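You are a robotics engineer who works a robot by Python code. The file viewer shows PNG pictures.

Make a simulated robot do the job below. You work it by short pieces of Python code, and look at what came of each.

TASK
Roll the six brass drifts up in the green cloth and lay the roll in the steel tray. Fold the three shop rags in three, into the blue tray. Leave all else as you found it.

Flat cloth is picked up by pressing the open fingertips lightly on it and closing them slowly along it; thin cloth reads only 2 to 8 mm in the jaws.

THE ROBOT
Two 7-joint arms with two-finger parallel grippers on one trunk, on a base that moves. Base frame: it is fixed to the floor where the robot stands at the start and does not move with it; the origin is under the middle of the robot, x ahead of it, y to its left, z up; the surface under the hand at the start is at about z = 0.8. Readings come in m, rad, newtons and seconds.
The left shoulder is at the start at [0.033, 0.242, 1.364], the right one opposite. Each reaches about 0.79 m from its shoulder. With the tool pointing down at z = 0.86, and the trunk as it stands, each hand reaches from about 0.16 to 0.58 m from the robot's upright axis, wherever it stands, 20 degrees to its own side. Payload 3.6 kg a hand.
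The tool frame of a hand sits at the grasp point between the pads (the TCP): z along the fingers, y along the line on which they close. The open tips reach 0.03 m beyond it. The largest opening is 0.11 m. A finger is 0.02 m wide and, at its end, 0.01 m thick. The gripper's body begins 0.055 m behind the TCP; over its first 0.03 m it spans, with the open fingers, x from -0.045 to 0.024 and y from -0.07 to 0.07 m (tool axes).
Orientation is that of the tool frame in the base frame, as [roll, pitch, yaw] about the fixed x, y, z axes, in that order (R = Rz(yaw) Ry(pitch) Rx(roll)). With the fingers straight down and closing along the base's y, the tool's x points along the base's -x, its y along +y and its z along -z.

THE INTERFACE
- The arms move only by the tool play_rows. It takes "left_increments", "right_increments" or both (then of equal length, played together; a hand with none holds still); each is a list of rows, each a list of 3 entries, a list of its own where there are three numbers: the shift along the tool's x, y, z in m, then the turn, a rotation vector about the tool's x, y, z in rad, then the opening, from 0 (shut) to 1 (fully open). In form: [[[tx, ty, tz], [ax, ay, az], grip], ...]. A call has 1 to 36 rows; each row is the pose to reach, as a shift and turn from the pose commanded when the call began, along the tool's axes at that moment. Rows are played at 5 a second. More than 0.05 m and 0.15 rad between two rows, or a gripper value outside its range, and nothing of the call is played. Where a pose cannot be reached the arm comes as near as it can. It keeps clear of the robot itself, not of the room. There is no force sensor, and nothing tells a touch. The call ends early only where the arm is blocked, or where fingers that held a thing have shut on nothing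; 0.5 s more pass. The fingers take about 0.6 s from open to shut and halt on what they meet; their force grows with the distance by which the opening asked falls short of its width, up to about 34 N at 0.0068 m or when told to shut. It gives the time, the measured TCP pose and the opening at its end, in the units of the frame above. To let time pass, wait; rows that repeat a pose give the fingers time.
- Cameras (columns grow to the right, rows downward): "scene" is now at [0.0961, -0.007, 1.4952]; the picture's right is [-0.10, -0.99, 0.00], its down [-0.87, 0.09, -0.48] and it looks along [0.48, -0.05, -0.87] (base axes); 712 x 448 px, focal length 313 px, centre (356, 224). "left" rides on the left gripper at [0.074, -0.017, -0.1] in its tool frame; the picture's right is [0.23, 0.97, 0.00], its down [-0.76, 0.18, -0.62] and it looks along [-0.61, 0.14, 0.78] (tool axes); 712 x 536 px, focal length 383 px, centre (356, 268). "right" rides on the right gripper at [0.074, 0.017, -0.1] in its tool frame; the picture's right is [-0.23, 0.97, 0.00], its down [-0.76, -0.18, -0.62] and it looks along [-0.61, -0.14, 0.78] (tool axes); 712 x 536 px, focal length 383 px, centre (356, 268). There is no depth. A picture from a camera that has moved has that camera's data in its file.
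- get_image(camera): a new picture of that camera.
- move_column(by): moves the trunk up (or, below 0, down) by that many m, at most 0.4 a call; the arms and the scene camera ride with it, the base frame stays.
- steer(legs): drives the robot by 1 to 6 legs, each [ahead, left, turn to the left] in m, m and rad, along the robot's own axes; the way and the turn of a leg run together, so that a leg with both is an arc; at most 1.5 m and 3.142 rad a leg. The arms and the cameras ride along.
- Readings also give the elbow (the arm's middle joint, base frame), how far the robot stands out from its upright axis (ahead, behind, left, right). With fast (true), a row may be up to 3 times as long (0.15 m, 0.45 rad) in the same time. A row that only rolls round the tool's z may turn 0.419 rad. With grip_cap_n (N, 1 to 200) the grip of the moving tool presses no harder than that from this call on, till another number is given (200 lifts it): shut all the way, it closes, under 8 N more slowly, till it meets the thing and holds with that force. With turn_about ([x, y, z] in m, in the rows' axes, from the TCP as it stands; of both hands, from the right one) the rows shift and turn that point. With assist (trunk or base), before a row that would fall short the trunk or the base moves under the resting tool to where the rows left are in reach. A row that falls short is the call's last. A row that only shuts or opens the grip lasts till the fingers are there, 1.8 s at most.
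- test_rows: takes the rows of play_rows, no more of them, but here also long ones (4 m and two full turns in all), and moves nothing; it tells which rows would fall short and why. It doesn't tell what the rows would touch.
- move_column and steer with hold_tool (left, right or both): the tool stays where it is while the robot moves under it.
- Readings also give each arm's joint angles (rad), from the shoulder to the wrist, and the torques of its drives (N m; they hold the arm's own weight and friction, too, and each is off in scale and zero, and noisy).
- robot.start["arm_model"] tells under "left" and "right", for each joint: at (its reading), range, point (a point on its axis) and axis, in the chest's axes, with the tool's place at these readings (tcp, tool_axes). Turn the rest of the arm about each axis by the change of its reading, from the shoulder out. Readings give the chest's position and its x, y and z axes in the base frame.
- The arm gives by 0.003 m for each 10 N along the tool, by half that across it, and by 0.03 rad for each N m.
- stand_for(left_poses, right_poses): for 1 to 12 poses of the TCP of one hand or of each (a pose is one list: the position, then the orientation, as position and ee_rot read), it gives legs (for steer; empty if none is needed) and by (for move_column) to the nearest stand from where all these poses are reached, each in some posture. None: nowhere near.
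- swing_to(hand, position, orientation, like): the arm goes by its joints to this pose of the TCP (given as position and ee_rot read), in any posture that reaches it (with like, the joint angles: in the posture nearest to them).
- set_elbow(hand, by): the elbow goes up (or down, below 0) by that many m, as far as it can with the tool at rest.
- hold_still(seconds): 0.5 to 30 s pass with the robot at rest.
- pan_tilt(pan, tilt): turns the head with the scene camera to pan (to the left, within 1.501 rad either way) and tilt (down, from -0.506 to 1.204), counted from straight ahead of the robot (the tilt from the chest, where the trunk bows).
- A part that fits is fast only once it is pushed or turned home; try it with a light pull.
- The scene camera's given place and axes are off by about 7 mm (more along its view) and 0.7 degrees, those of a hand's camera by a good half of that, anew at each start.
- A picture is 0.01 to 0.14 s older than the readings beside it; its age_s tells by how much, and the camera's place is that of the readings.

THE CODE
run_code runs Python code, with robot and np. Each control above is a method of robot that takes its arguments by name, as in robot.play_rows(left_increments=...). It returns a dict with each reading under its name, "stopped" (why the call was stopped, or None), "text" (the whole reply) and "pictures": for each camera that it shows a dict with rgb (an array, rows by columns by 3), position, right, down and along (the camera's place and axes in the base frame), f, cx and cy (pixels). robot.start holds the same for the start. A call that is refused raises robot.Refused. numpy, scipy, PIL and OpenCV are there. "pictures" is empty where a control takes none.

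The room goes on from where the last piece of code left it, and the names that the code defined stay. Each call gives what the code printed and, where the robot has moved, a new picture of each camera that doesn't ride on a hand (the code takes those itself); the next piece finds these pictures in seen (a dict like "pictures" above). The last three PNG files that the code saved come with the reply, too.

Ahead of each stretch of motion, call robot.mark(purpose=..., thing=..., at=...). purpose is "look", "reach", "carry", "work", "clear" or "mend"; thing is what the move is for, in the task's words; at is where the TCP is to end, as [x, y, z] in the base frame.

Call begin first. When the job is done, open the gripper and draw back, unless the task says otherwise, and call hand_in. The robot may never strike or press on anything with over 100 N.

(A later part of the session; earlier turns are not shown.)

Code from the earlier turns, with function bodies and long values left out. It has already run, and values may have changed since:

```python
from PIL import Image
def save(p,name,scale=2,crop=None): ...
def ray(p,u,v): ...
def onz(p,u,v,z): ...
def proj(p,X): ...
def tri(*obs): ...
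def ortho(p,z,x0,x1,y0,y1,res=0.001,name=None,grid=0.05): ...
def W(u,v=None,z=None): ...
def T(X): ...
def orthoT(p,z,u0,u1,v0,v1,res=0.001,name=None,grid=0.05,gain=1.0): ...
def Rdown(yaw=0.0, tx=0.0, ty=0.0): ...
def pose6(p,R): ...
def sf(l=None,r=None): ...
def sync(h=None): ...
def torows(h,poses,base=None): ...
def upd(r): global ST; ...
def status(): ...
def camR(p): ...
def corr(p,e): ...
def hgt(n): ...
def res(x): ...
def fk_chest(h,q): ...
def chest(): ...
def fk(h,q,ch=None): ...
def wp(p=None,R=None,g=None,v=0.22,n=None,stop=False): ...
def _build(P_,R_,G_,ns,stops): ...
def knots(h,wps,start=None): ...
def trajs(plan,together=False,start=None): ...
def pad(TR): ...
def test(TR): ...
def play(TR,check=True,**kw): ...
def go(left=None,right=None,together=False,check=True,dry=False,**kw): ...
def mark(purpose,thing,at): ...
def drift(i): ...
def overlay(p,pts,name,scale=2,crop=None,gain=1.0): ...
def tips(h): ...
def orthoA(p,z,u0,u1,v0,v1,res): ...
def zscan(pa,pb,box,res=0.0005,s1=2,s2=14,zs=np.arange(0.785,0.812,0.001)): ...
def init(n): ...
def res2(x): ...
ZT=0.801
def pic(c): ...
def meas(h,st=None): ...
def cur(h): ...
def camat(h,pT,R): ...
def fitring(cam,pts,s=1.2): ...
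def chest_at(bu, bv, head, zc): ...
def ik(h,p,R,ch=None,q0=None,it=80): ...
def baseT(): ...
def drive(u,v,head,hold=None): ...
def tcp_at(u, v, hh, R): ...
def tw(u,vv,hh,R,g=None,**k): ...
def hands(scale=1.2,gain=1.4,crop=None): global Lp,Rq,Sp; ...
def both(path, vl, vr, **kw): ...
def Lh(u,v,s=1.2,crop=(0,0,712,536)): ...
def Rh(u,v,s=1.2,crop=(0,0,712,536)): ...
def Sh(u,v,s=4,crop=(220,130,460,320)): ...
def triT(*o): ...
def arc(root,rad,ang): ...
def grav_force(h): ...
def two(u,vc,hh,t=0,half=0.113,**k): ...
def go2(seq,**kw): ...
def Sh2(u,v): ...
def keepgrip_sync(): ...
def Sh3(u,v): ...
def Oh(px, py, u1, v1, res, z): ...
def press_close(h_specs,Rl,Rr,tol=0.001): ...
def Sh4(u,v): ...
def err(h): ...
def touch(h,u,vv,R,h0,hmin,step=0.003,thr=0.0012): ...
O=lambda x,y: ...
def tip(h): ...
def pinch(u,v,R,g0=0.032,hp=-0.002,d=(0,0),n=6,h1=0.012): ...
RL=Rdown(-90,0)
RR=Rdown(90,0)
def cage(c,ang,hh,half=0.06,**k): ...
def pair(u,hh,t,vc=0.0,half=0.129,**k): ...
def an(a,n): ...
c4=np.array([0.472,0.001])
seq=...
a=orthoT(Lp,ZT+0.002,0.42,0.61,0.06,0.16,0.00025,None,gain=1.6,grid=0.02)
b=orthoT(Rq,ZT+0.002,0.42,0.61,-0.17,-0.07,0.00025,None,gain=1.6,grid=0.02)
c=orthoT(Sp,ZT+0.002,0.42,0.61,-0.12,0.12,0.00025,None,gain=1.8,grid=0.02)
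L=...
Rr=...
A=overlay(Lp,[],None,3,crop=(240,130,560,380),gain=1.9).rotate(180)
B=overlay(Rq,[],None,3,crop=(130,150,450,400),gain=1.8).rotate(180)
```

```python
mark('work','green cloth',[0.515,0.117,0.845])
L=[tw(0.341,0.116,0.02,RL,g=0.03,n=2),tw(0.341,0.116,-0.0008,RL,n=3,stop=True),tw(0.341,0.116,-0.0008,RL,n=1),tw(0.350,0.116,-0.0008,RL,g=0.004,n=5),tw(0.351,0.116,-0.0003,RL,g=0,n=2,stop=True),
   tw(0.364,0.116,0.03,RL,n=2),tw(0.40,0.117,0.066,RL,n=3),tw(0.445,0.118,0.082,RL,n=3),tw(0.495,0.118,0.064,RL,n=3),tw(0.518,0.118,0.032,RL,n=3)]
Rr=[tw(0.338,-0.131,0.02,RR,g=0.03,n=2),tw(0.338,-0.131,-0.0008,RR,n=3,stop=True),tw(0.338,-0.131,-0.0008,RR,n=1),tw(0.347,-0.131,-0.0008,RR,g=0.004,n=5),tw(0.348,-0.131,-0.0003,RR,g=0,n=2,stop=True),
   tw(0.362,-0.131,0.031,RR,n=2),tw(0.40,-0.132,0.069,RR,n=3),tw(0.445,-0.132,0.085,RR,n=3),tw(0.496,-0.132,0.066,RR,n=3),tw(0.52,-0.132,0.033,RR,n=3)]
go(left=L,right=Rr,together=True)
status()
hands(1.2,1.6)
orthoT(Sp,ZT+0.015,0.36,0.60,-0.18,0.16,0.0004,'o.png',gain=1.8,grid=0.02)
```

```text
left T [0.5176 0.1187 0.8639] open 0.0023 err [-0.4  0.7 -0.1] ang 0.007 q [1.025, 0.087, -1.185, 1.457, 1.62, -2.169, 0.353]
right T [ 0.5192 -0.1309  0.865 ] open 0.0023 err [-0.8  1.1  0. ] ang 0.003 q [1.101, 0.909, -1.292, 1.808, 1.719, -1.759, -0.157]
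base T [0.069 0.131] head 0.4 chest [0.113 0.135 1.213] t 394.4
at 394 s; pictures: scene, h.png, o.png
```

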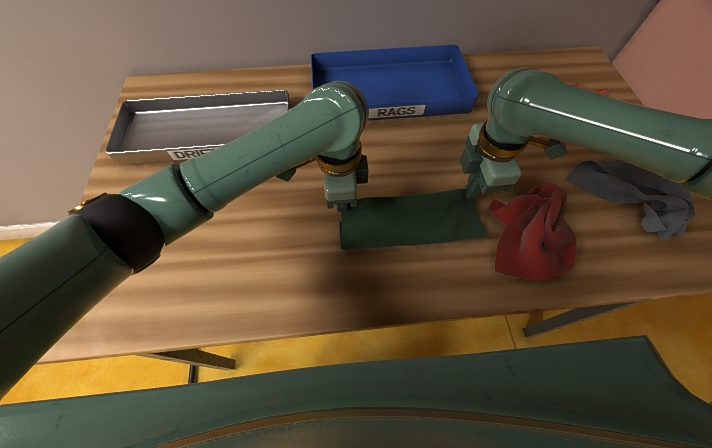

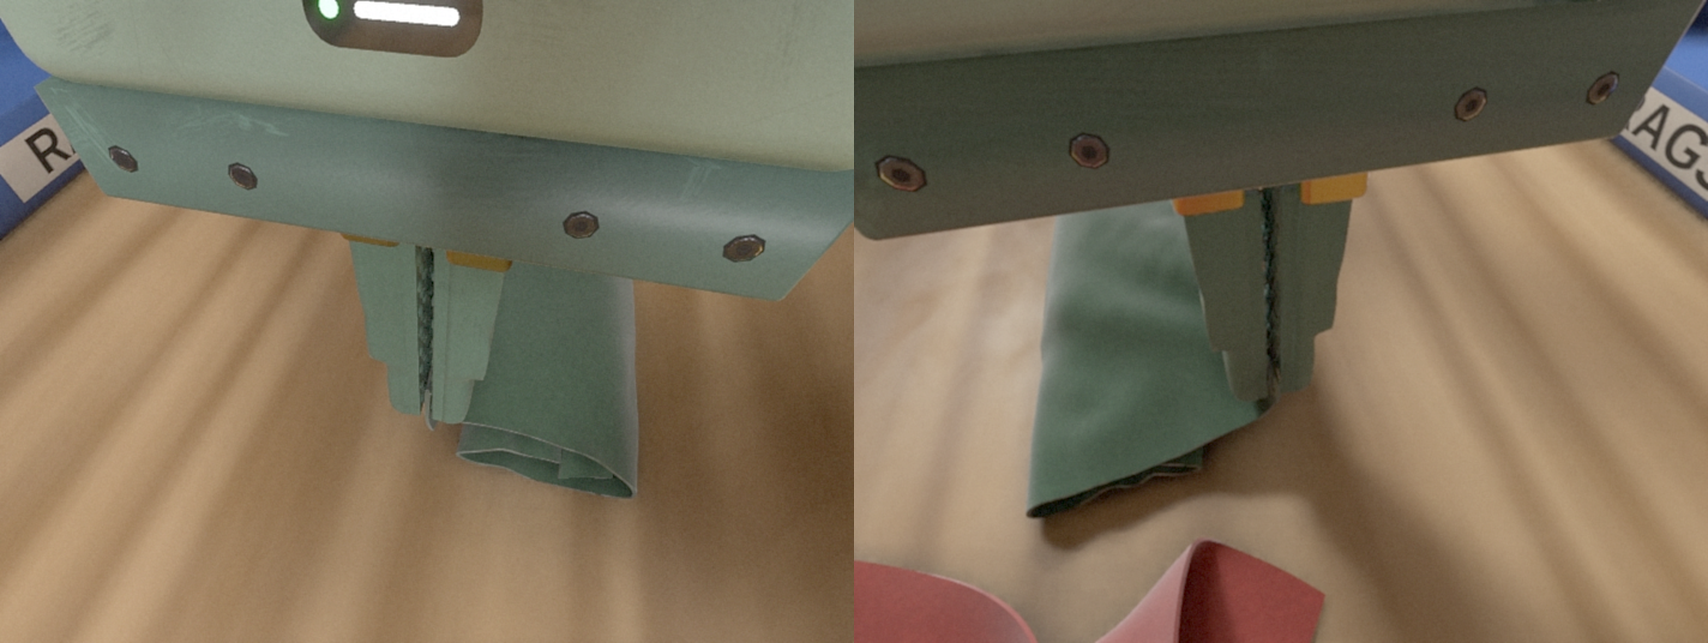

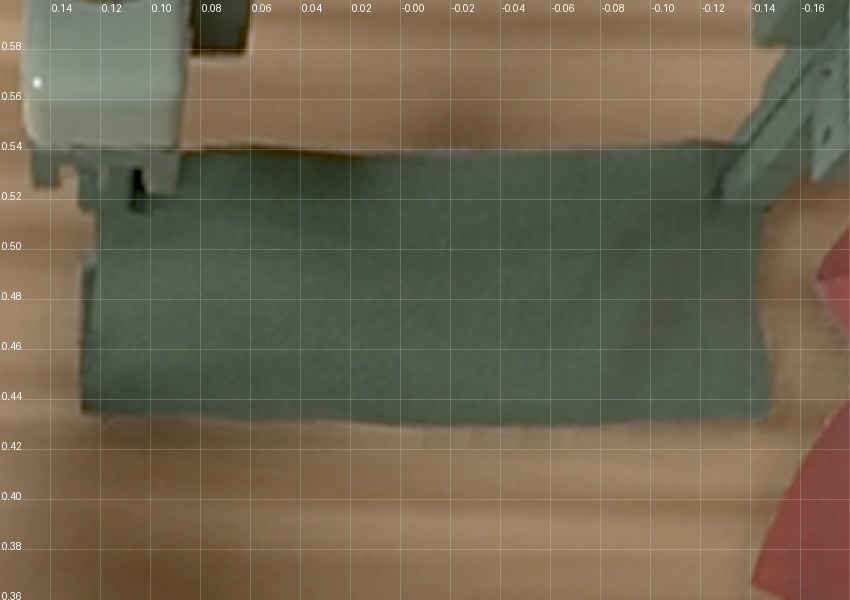

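```python
mark('work','green cloth',[0.525,0.118,0.84])
go(left=[tw(0.524,0.118,0.011,RL,n=3,stop=True),tw(0.531,0.118,0.007,RL,g=0.016,n=2),tw(0.555,0.118,0.004,RL,g=0.02,n=3),tw(0.555,0.125,0.03,RL,n=2),tw(0.475,0.15,0.075,Rdown(-90,0,-9),g=0.075)],
   right=[tw(0.525,-0.132,0.011,RR,n=3,stop=True),tw(0.532,-0.132,0.007,RR,g=0.016,n=2),tw(0.556,-0.132,0.004,RR,g=0.02,n=3),tw(0.555,-0.133,0.03,RR,n=2),tw(0.472,-0.125,0.07,Rdown(90,0,20),g=0.084)],together=True)
hands(1.2,1.6)
orthoT(Sp,ZT+0.008,0.38,0.60,-0.18,0.16,0.0003,'o.png',gain=1.8,grid=0.02)
A=overlay(Lp,[],None,3,crop=(200,130,520,380),gain=1.9).rotate(180);B=overlay(Rq,[],None,3,crop=(190,150,510,400),gain=1.8).rotate(180)
Image.fromarray(np.hstack([np.array(A),np.array(B)])).save('a.png')
```

```text
at 398 s; pictures: scene, h.png, o.png, a.png
```

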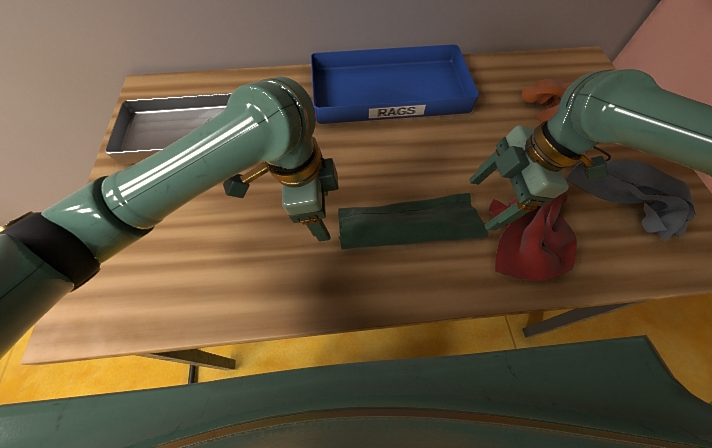

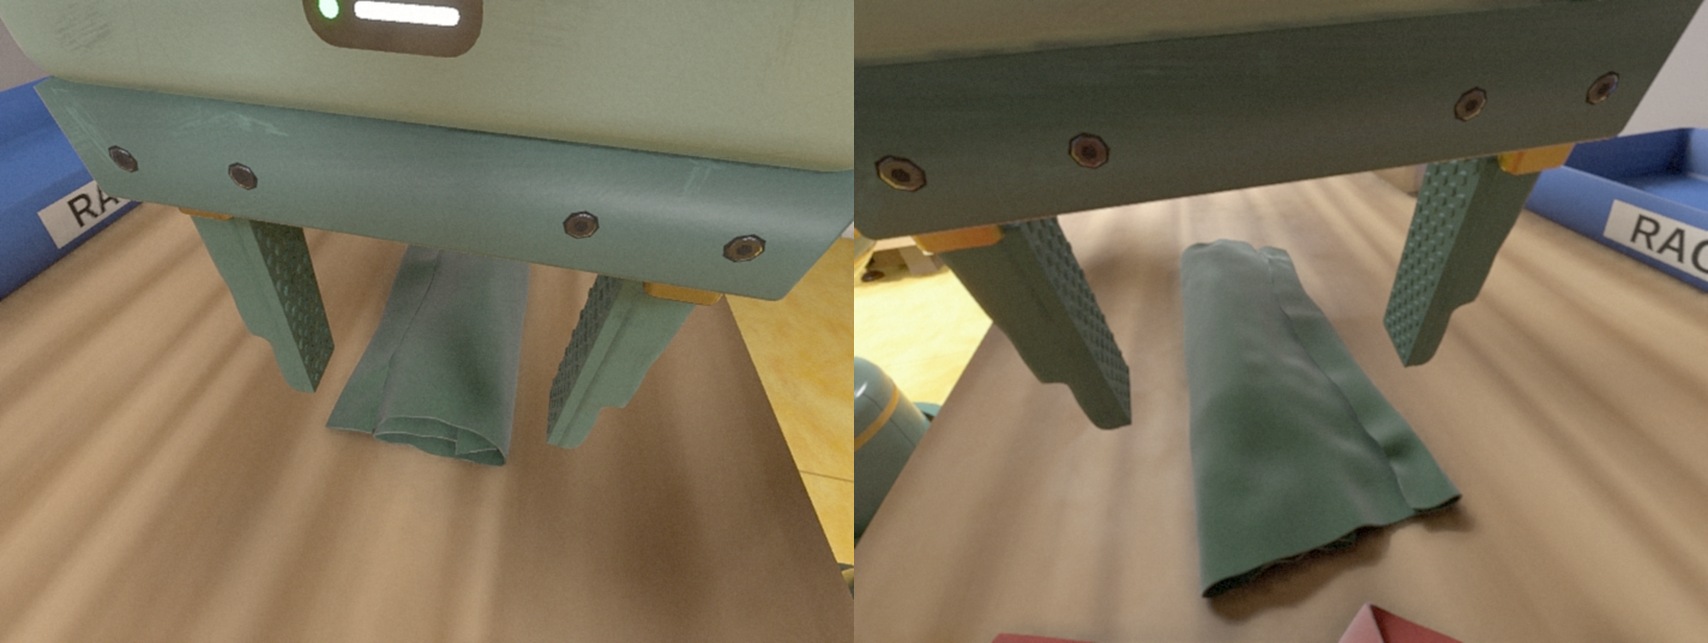

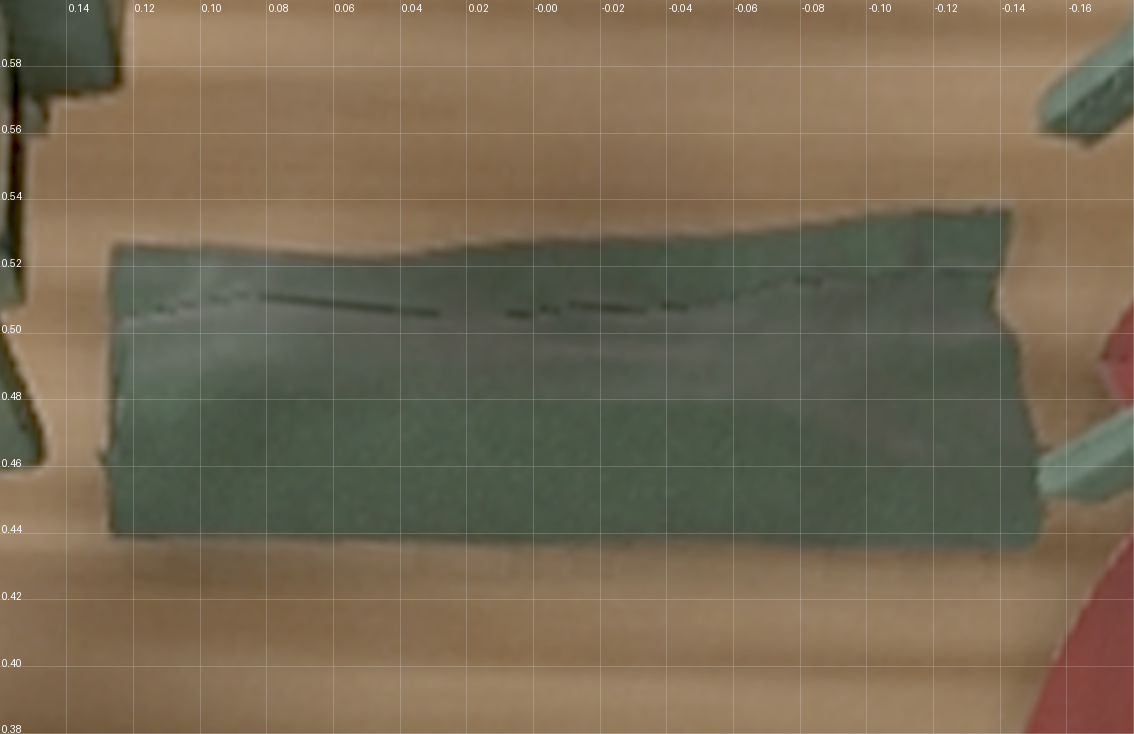

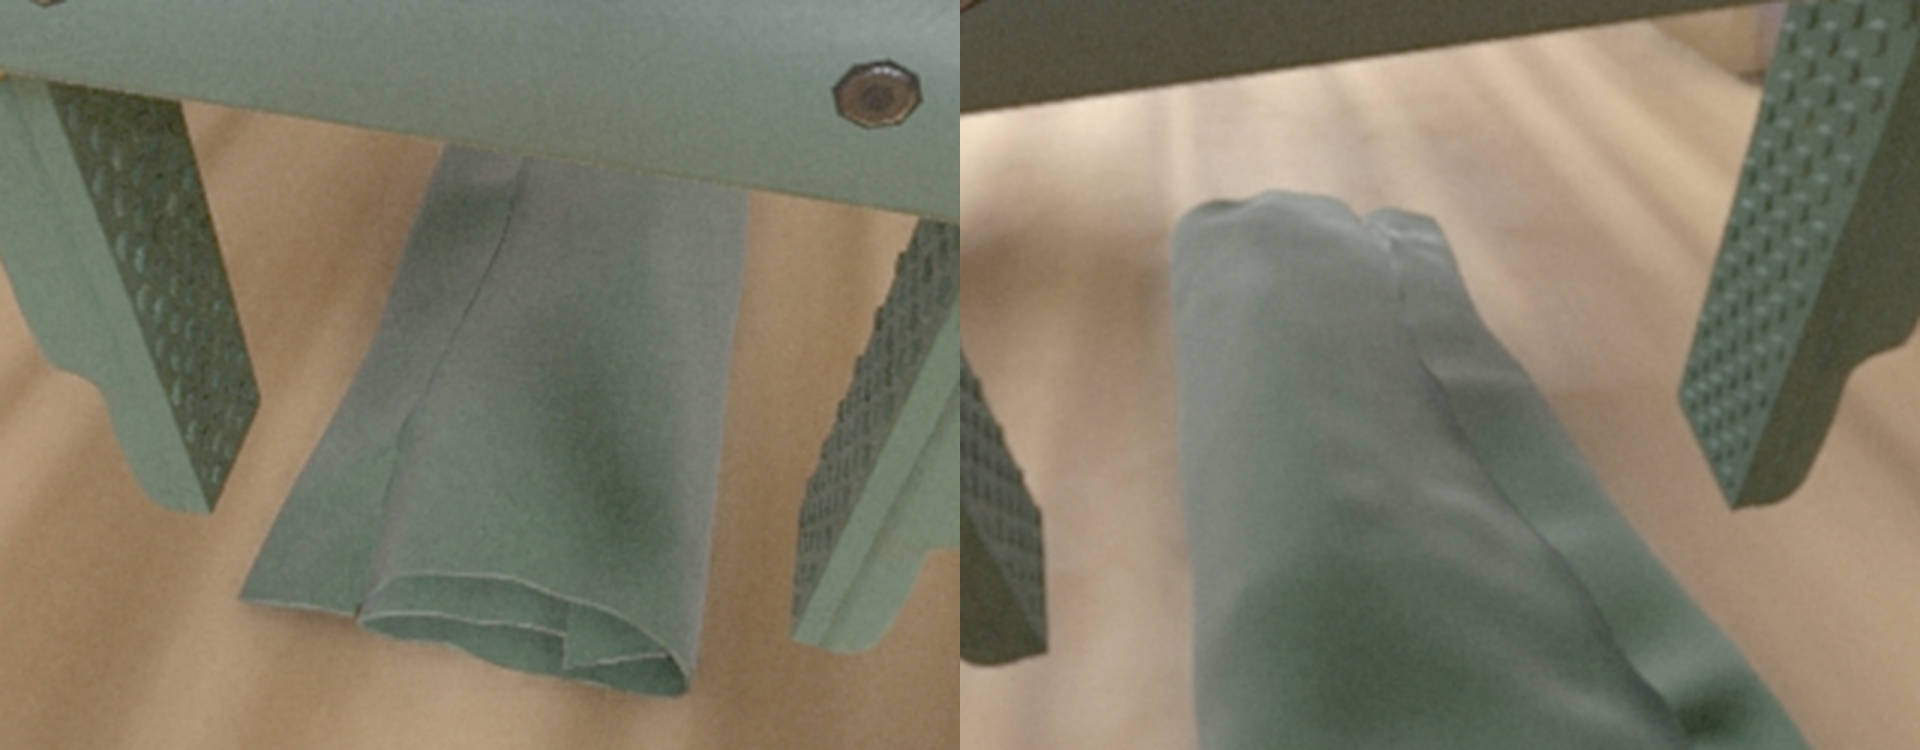

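```python
uc=0.468; piv=np.array([0.088,0.002])
def rgrip(ang,hh0=0.0008,v0=-0.056,ty0=28,**k):
    R0=Rdown(90,0,ty0); p0=tcp_at(uc,v0,hh0,R0)
    d=np.array([p0[1]-piv[0],p0[2]-ZT-piv[1]]); c,s=np.cos(np.radians(-ang)),np.sin(np.radians(-ang))
    d=np.array([c*d[0]-s*d[1],s*d[0]+c*d[1]])
    return wp([uc,piv[0]+d[0],ZT+piv[1]+d[1]],Rdown(90,0,ty0-ang),**k)
print(T(rgrip(0)['p']),T(rgrip(9)['p']))
Rg=Rdown(90,0,28)
mark('reach','roll of drifts',[uc,-0.07,0.83])
go(right=[tw(uc+0.003,-0.066,0.035,Rg,g=0.082),tw(uc+0.002,-0.056,0.0012,Rg,n=4,stop=True),rgrip(0,n=1),rgrip(0,g=0.056,n=4),rgrip(0,g=0.0,n=3,stop=True)])
status()
hands(1.2,1.6)
```

```text
[ 0.468      -0.07008415  0.83398314] [ 0.468      -0.06329104  0.8583315 ]
left T [0.4742 0.1561 0.9082] open 0.0749 err [-0.8  1.4  0. ] ang 0.004 q [0.981, 0.316, -1.115, 1.866, 1.752, -2.173, 0.482]
right T [ 0.4678 -0.0694  0.8356] open 0.0511 err [-0.2  0.6  1.6] ang 0.006 q [0.801, 1.005, -1.14, 1.897, 1.735, -1.215, -0.527]
base T [0.069 0.131] head 0.4 chest [0.113 0.135 1.213] t 402.3
at 402 s; pictures: scene, h.png
```

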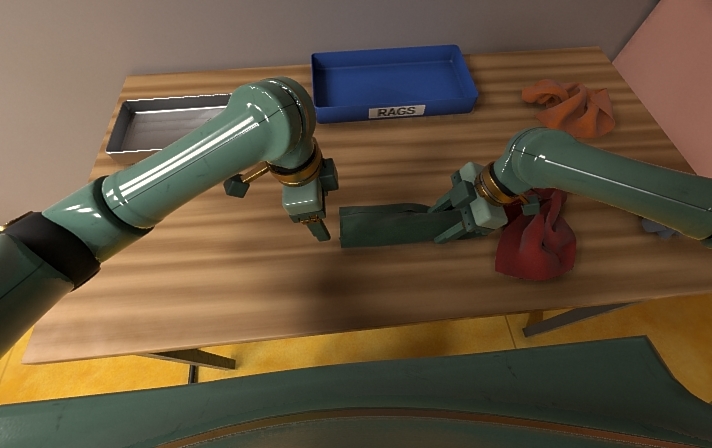

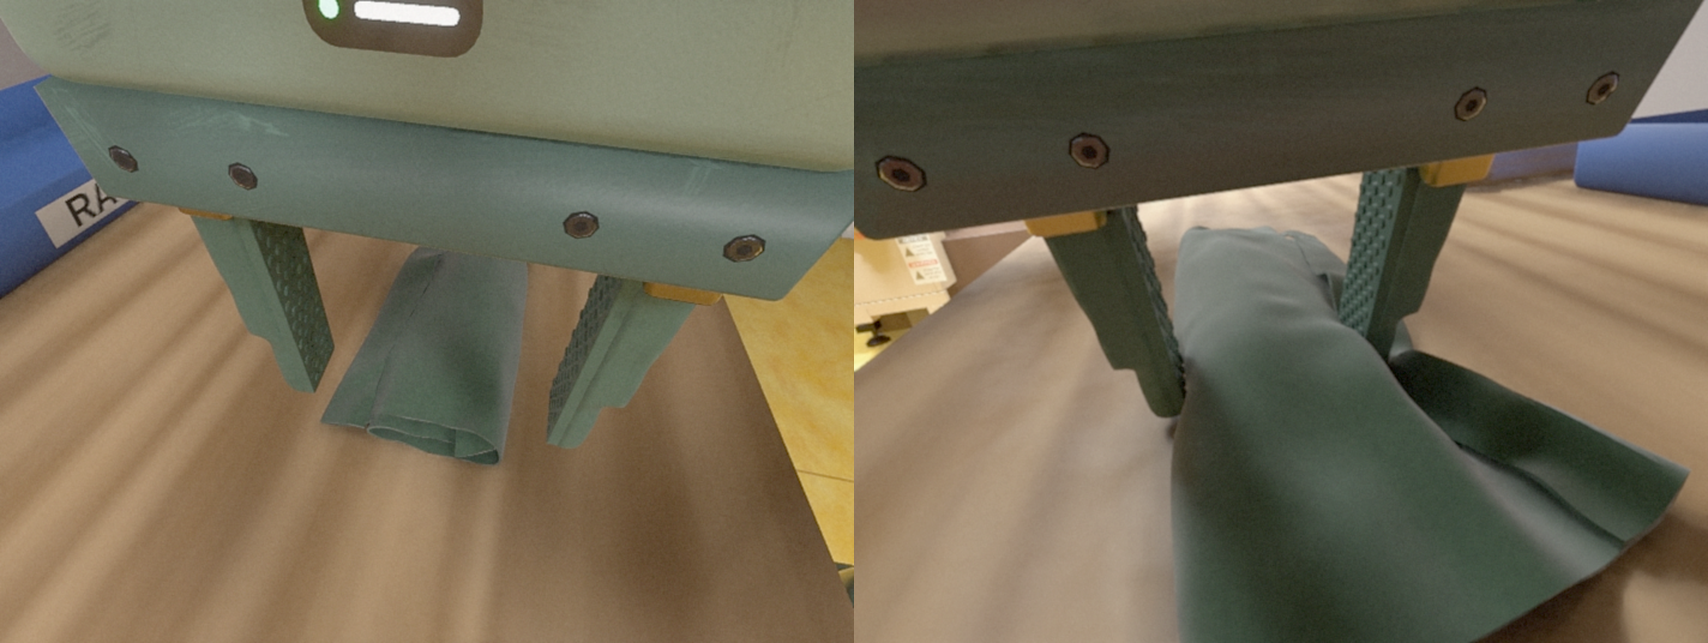

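```python
mark('work','roll of drifts',[uc,-0.063,0.858])
go(right=[rgrip(4,n=6)])
print(meas('right')[2],err('right'))
if meas('right')[2]>0.02:
    go(right=[rgrip(9,n=5)])
status()
hands(1.2,1.6)
overlay(Sp,[],'b.png',6,crop=(320,160,520,290),gain=1.8)
```

```text
0.0277 [0.00121938 0.00108616 0.00417816]
left T [0.4745 0.156  0.9083] open 0.0749 err [-0.5  1.3  0.1] ang 0.004 q [0.983, 0.316, -1.115, 1.866, 1.754, -2.175, 0.482]
right T [ 0.4674 -0.063   0.8583] open 0.0152 err [-0.6  0.2 -0. ] ang 0.005 q [0.925, 0.967, -1.204, 1.984, 1.686, -1.433, -0.244]
base T [0.069 0.131] head 0.4 chest [0.113 0.135 1.213] t 406.7
at 407 s; pictures: scene, h.png, b.png
```

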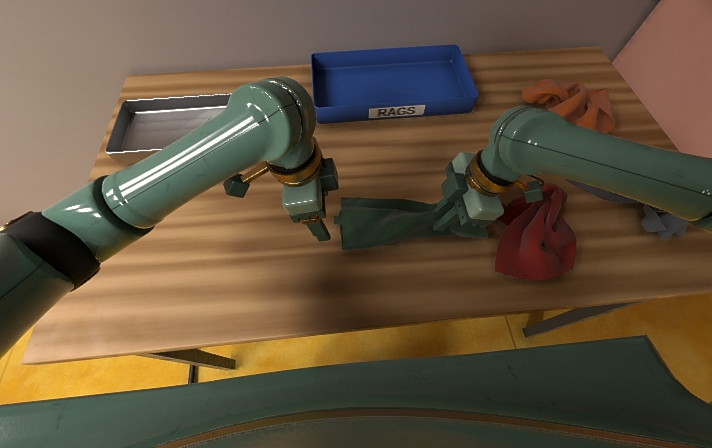

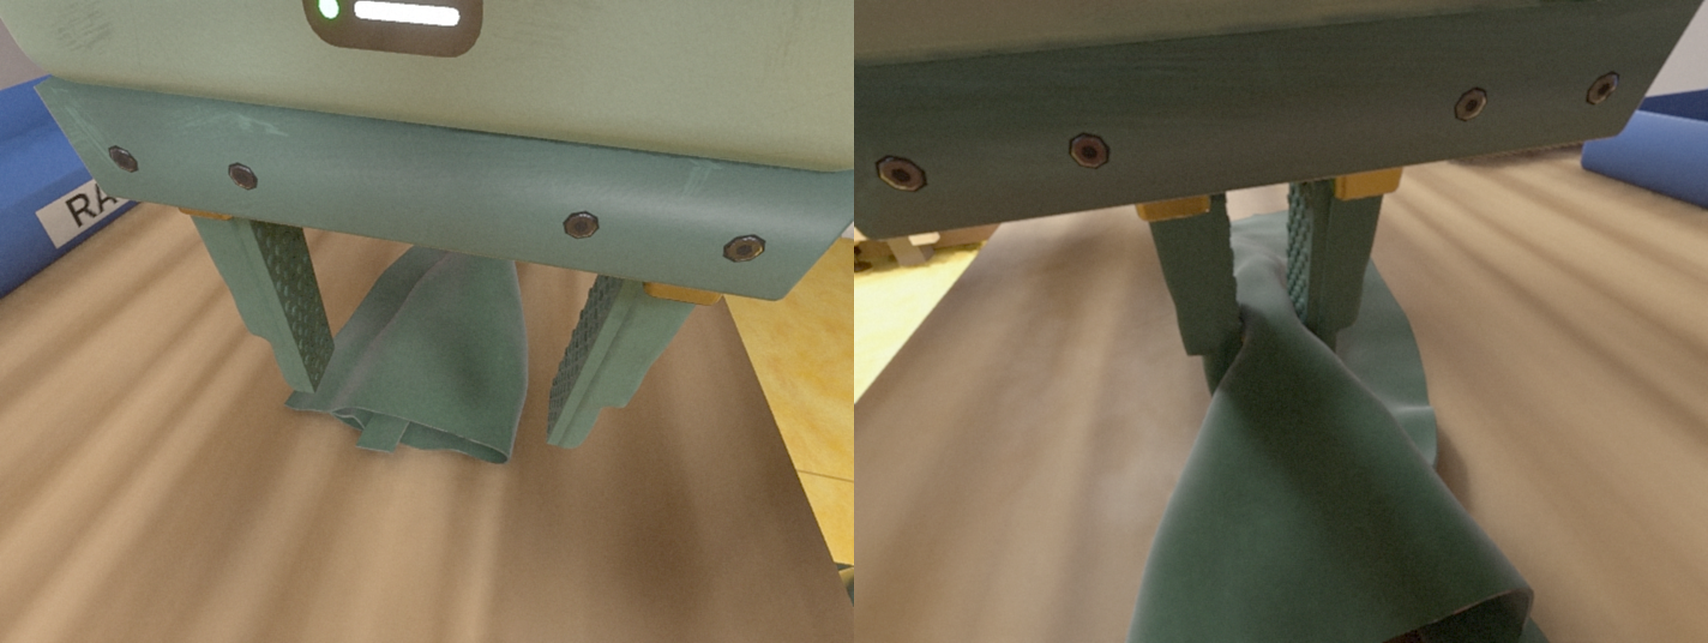

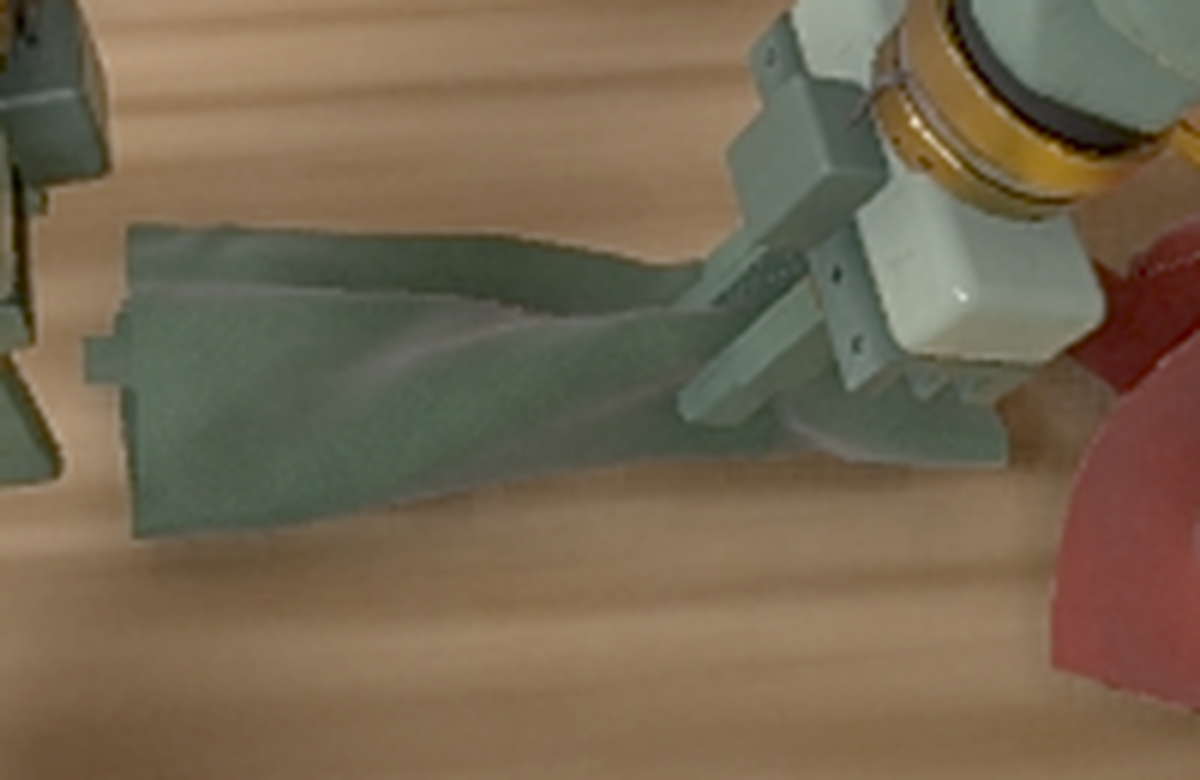

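```python
a=orthoT(Sp,ZT+0.008,0.40,0.56,-0.12,0.16,0.00025,None,gain=1.8,grid=0.02); b=orthoT(Lp,ZT+0.008,0.40,0.56,0.0,0.16,0.00025,None,gain=1.8,grid=0.02)
Image.fromarray(np.hstack([np.array(b),np.array(a)])).save('o.png')
r=robot.get_image(camera='right'); print([k for k in r.keys()])
overlay(Rq,[],None,3.5,crop=(170,0,490,380),gain=1.9).rotate(180).save('a.png')
```

```text
['stopped', 'text', 'taken', 'pictures']
at 407 s; pictures: o.png, a.png
```

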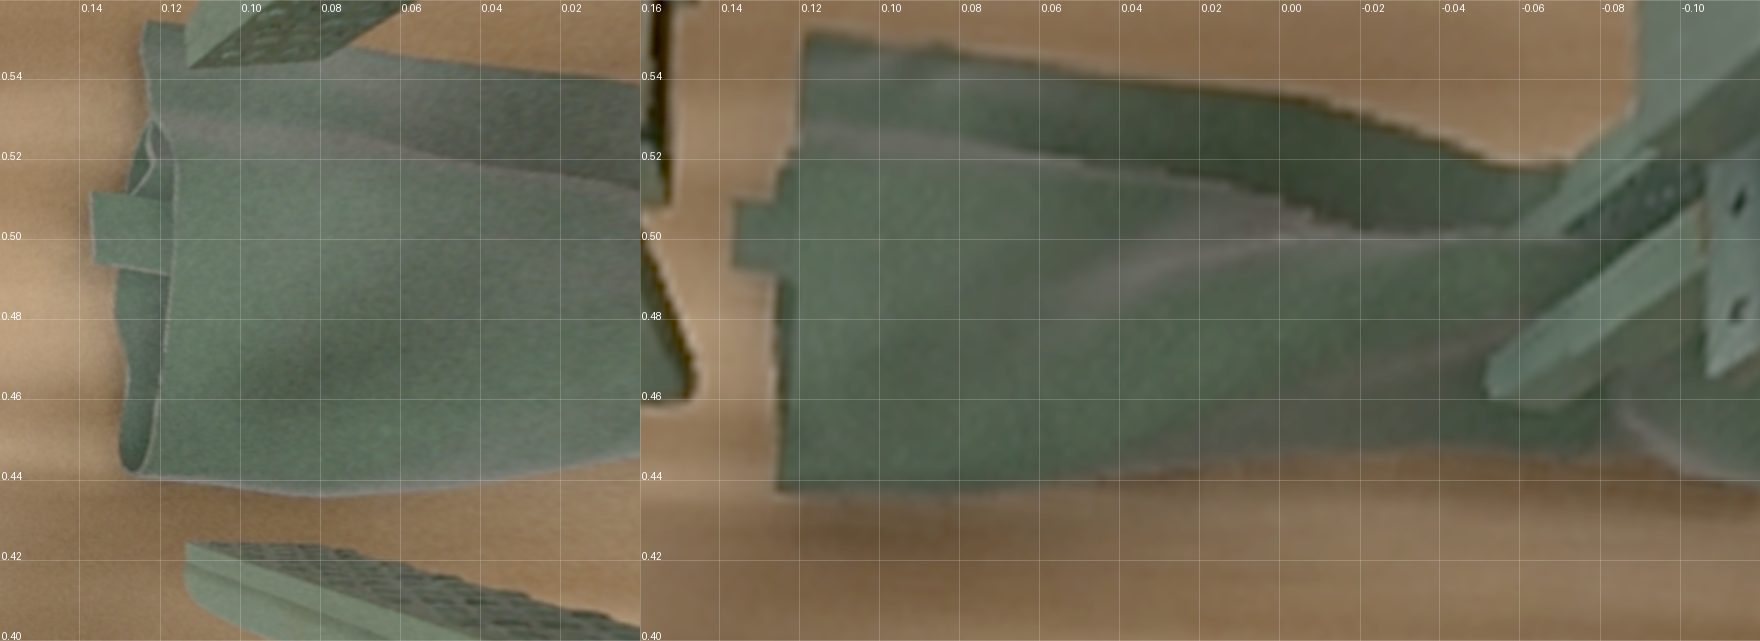

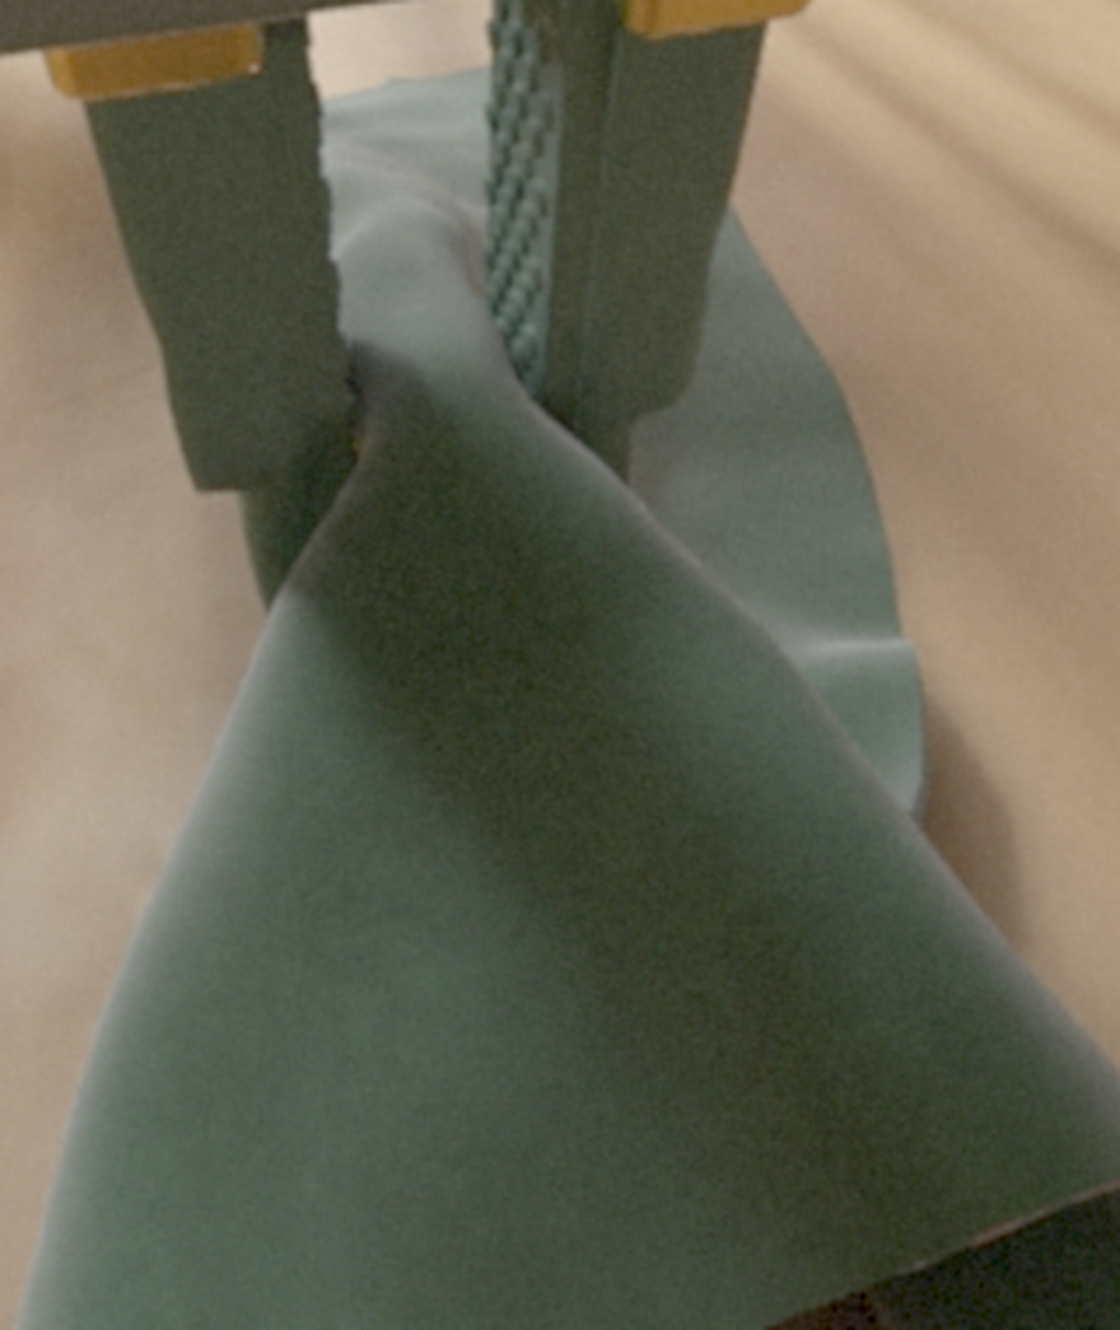

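```python
Lg=Rdown(-90,0,-12)
mark('reach','roll of drifts',[0.477,0.012,0.835])
pr=tip('right'); print(pr)
Rg2=Rdown(90,0,22)
L=[tw(0.478,0.05,0.06,Lg,g=0.088),tw(0.478,0.010,0.035,Lg,n=3),tw(0.478,0.006,0.004,Lg,n=3,stop=True)]
go(left=L,dry=True)
go(left=L)
mark('work','roll of drifts',[uc,-0.062,0.885])
go(right=[tw(pr[0],pr[1]+0.004,pr[2]+0.028,Rg2,n=9)])
status()
hands(1.2,1.6)
overlay(Sp,[],'b.png',6,crop=(320,160,520,290),gain=1.8)
```

```text
[ 0.468      -0.05352399  0.02471026]
(True, 'every row is in reach', 9)
left T [0.4775 0.0132 0.8378] open 0.0877 err [-0.5  0.9  0.4] ang 0.001 q [0.904, -0.103, -1.185, 1.347, 1.354, -1.869, 0.234]
right T [ 0.4678 -0.0602  0.8862] open 0.0144 err [-0.2  0.6 -0.1] ang 0.003 q [0.951, 1.004, -1.173, 2.028, 1.759, -1.428, -0.25]
base T [0.069 0.131] head 0.4 chest [0.113 0.135 1.213] t 411.3
at 413 s; pictures: scene, h.png, b.png
```

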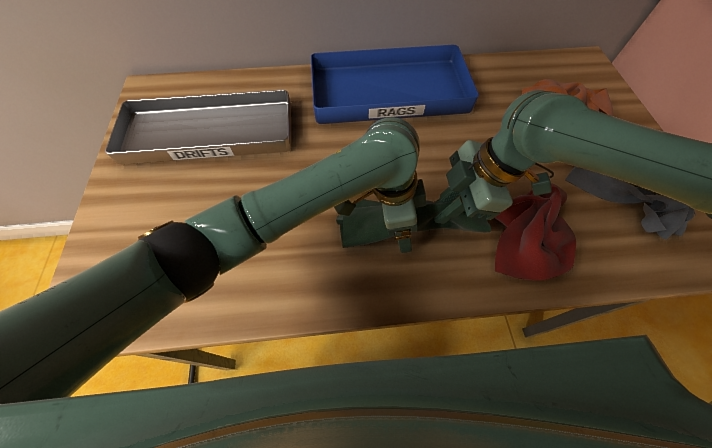

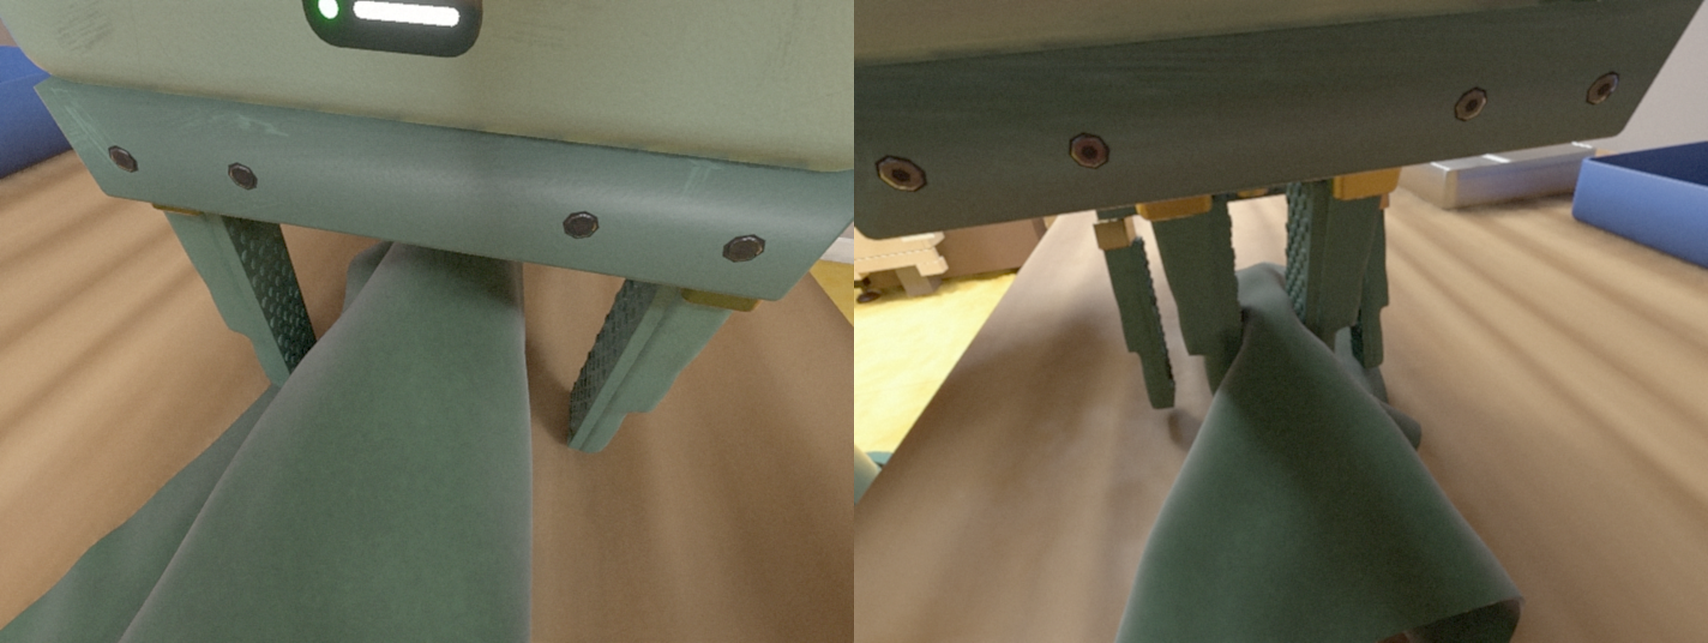

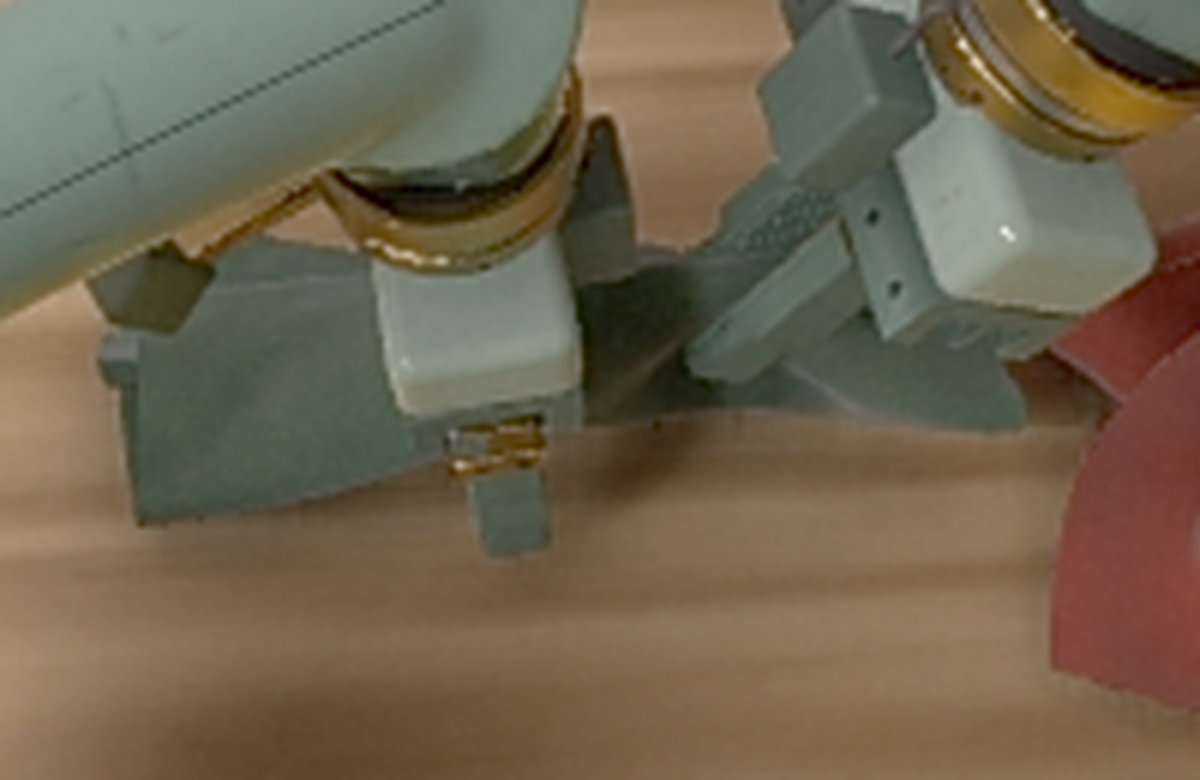

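```python
mark('reach','roll of drifts',[0.481,0.012,0.834])
go(left=[tw(0.482,0.005,0.0015,Lg,g=0.07,n=2),tw(0.480,0.005,0.0015,Lg,g=0.035,n=6),tw(0.479,0.005,0.0015,Lg,g=0.0,n=4,stop=True)])
status()
hands(1.2,1.6)
overlay(Sp,[],'b.png',6,crop=(320,160,520,290),gain=1.8)
```

```text
left T [0.478  0.0117 0.8354] open 0.0254 err [-1.   0.4  0.5] ang 0.003 q [0.902, -0.108, -1.187, 1.333, 1.346, -1.859, 0.223]
right T [ 0.4693 -0.0607  0.8863] open 0.0144 err [1.3 0.1 0. ] ang 0.004 q [0.953, 1.002, -1.171, 2.021, 1.765, -1.429, -0.253]
base T [0.069 0.131] head 0.4 chest [0.113 0.135 1.213] t 417.4
at 418 s; pictures: scene, h.png, b.png
```

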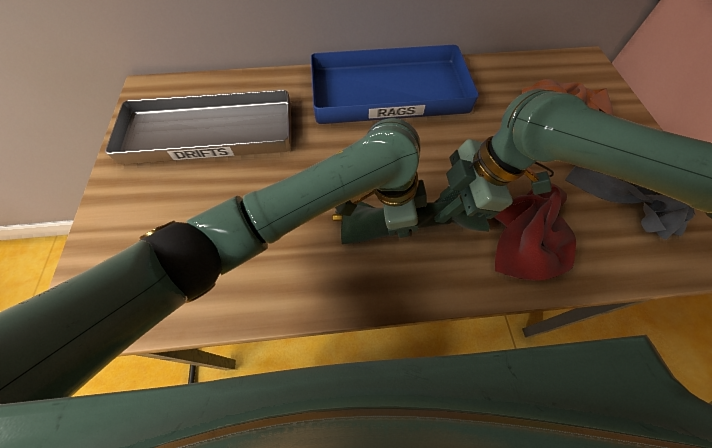

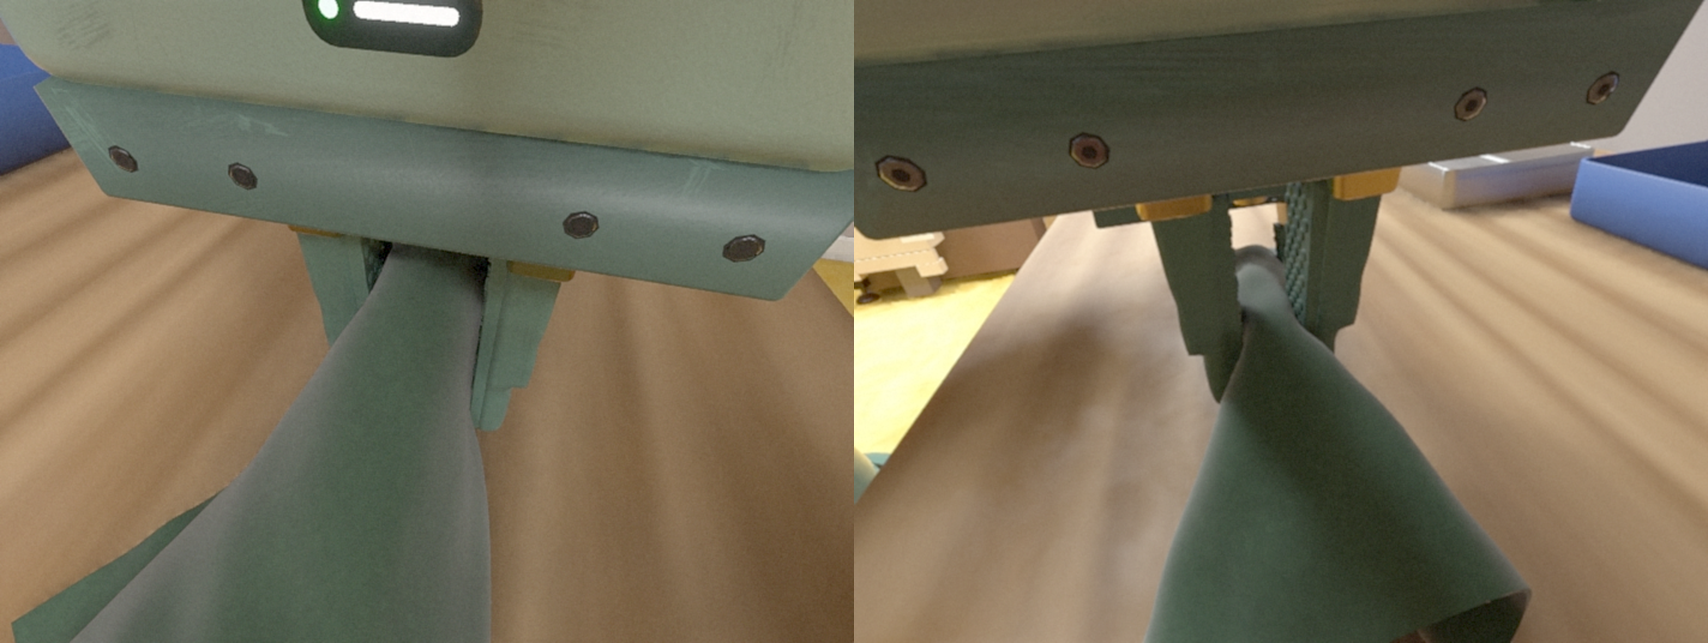

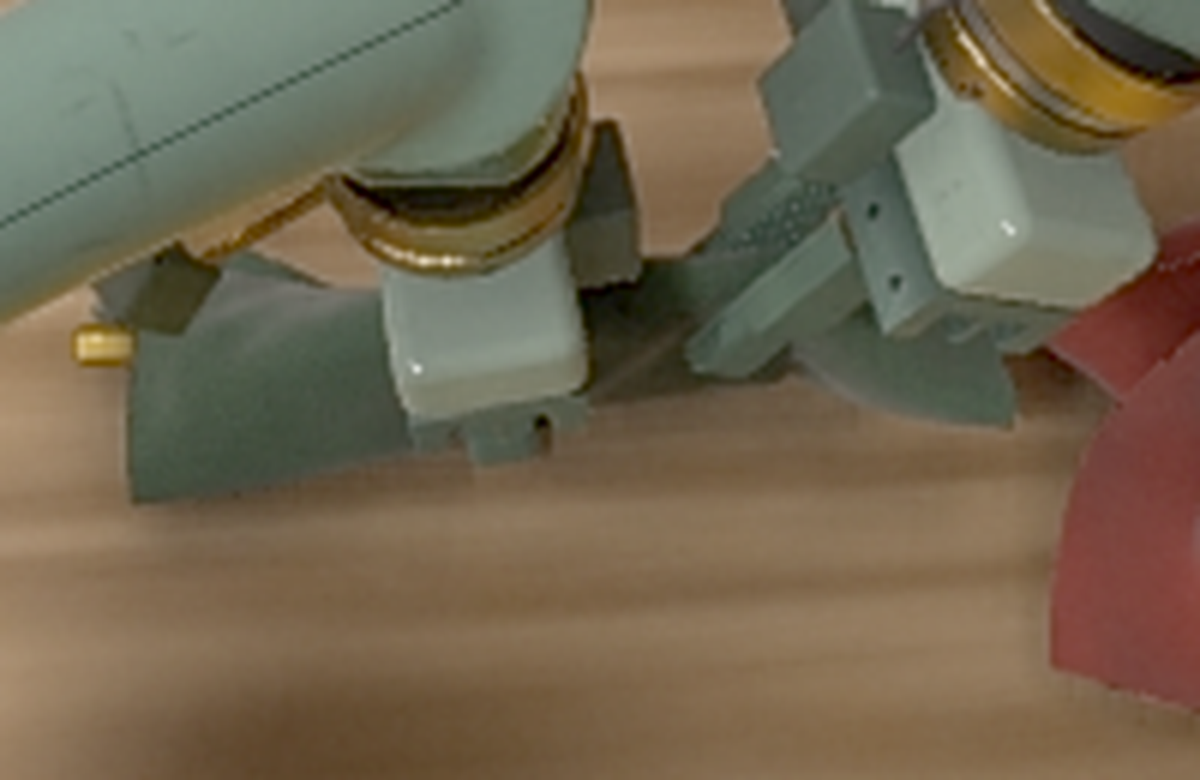

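```python
mark('clear','roll of drifts',[uc,-0.13,0.95])
pr=tip('right')
go(right=[tw(pr[0],pr[1],pr[2],Rg2,g=0.05,n=3),tw(pr[0],pr[1]-0.015,pr[2]+0.04,Rg2,n=2),tw(0.46,-0.16,0.12,Rdown(90,0,25),n=3)])
print(meas('left')[2])
mark('carry','roll of drifts',[0.479,0.005,0.85])
go(left=[tw(0.479,0.006,0.008,Rdown(-90,0,-6),n=3),tw(0.479,0.007,0.02,Rdown(-90,0,1),n=4)])
status()
hands(1.2,1.6)
overlay(Sp,[],'b.png',6,crop=(320,160,520,290),gain=1.8)
```

```text
0.025
left T [0.4789 0.0081 0.8521] open 0.0238 err [-0.1  1.6 -0. ] ang 0.003 q [1.004, -0.243, -1.244, 1.176, 1.475, -2.115, 0.398]
right T [ 0.4605 -0.1715  0.9537] open 0.0495 err [0.5 1.1 0.3] ang 0.004 q [0.976, 1.344, -1.045, 2.014, 2.147, -1.454, -0.592]
base T [0.069 0.131] head 0.4 chest [0.113 0.135 1.213] t 422.4
at 423 s; pictures: scene, h.png, b.png
```

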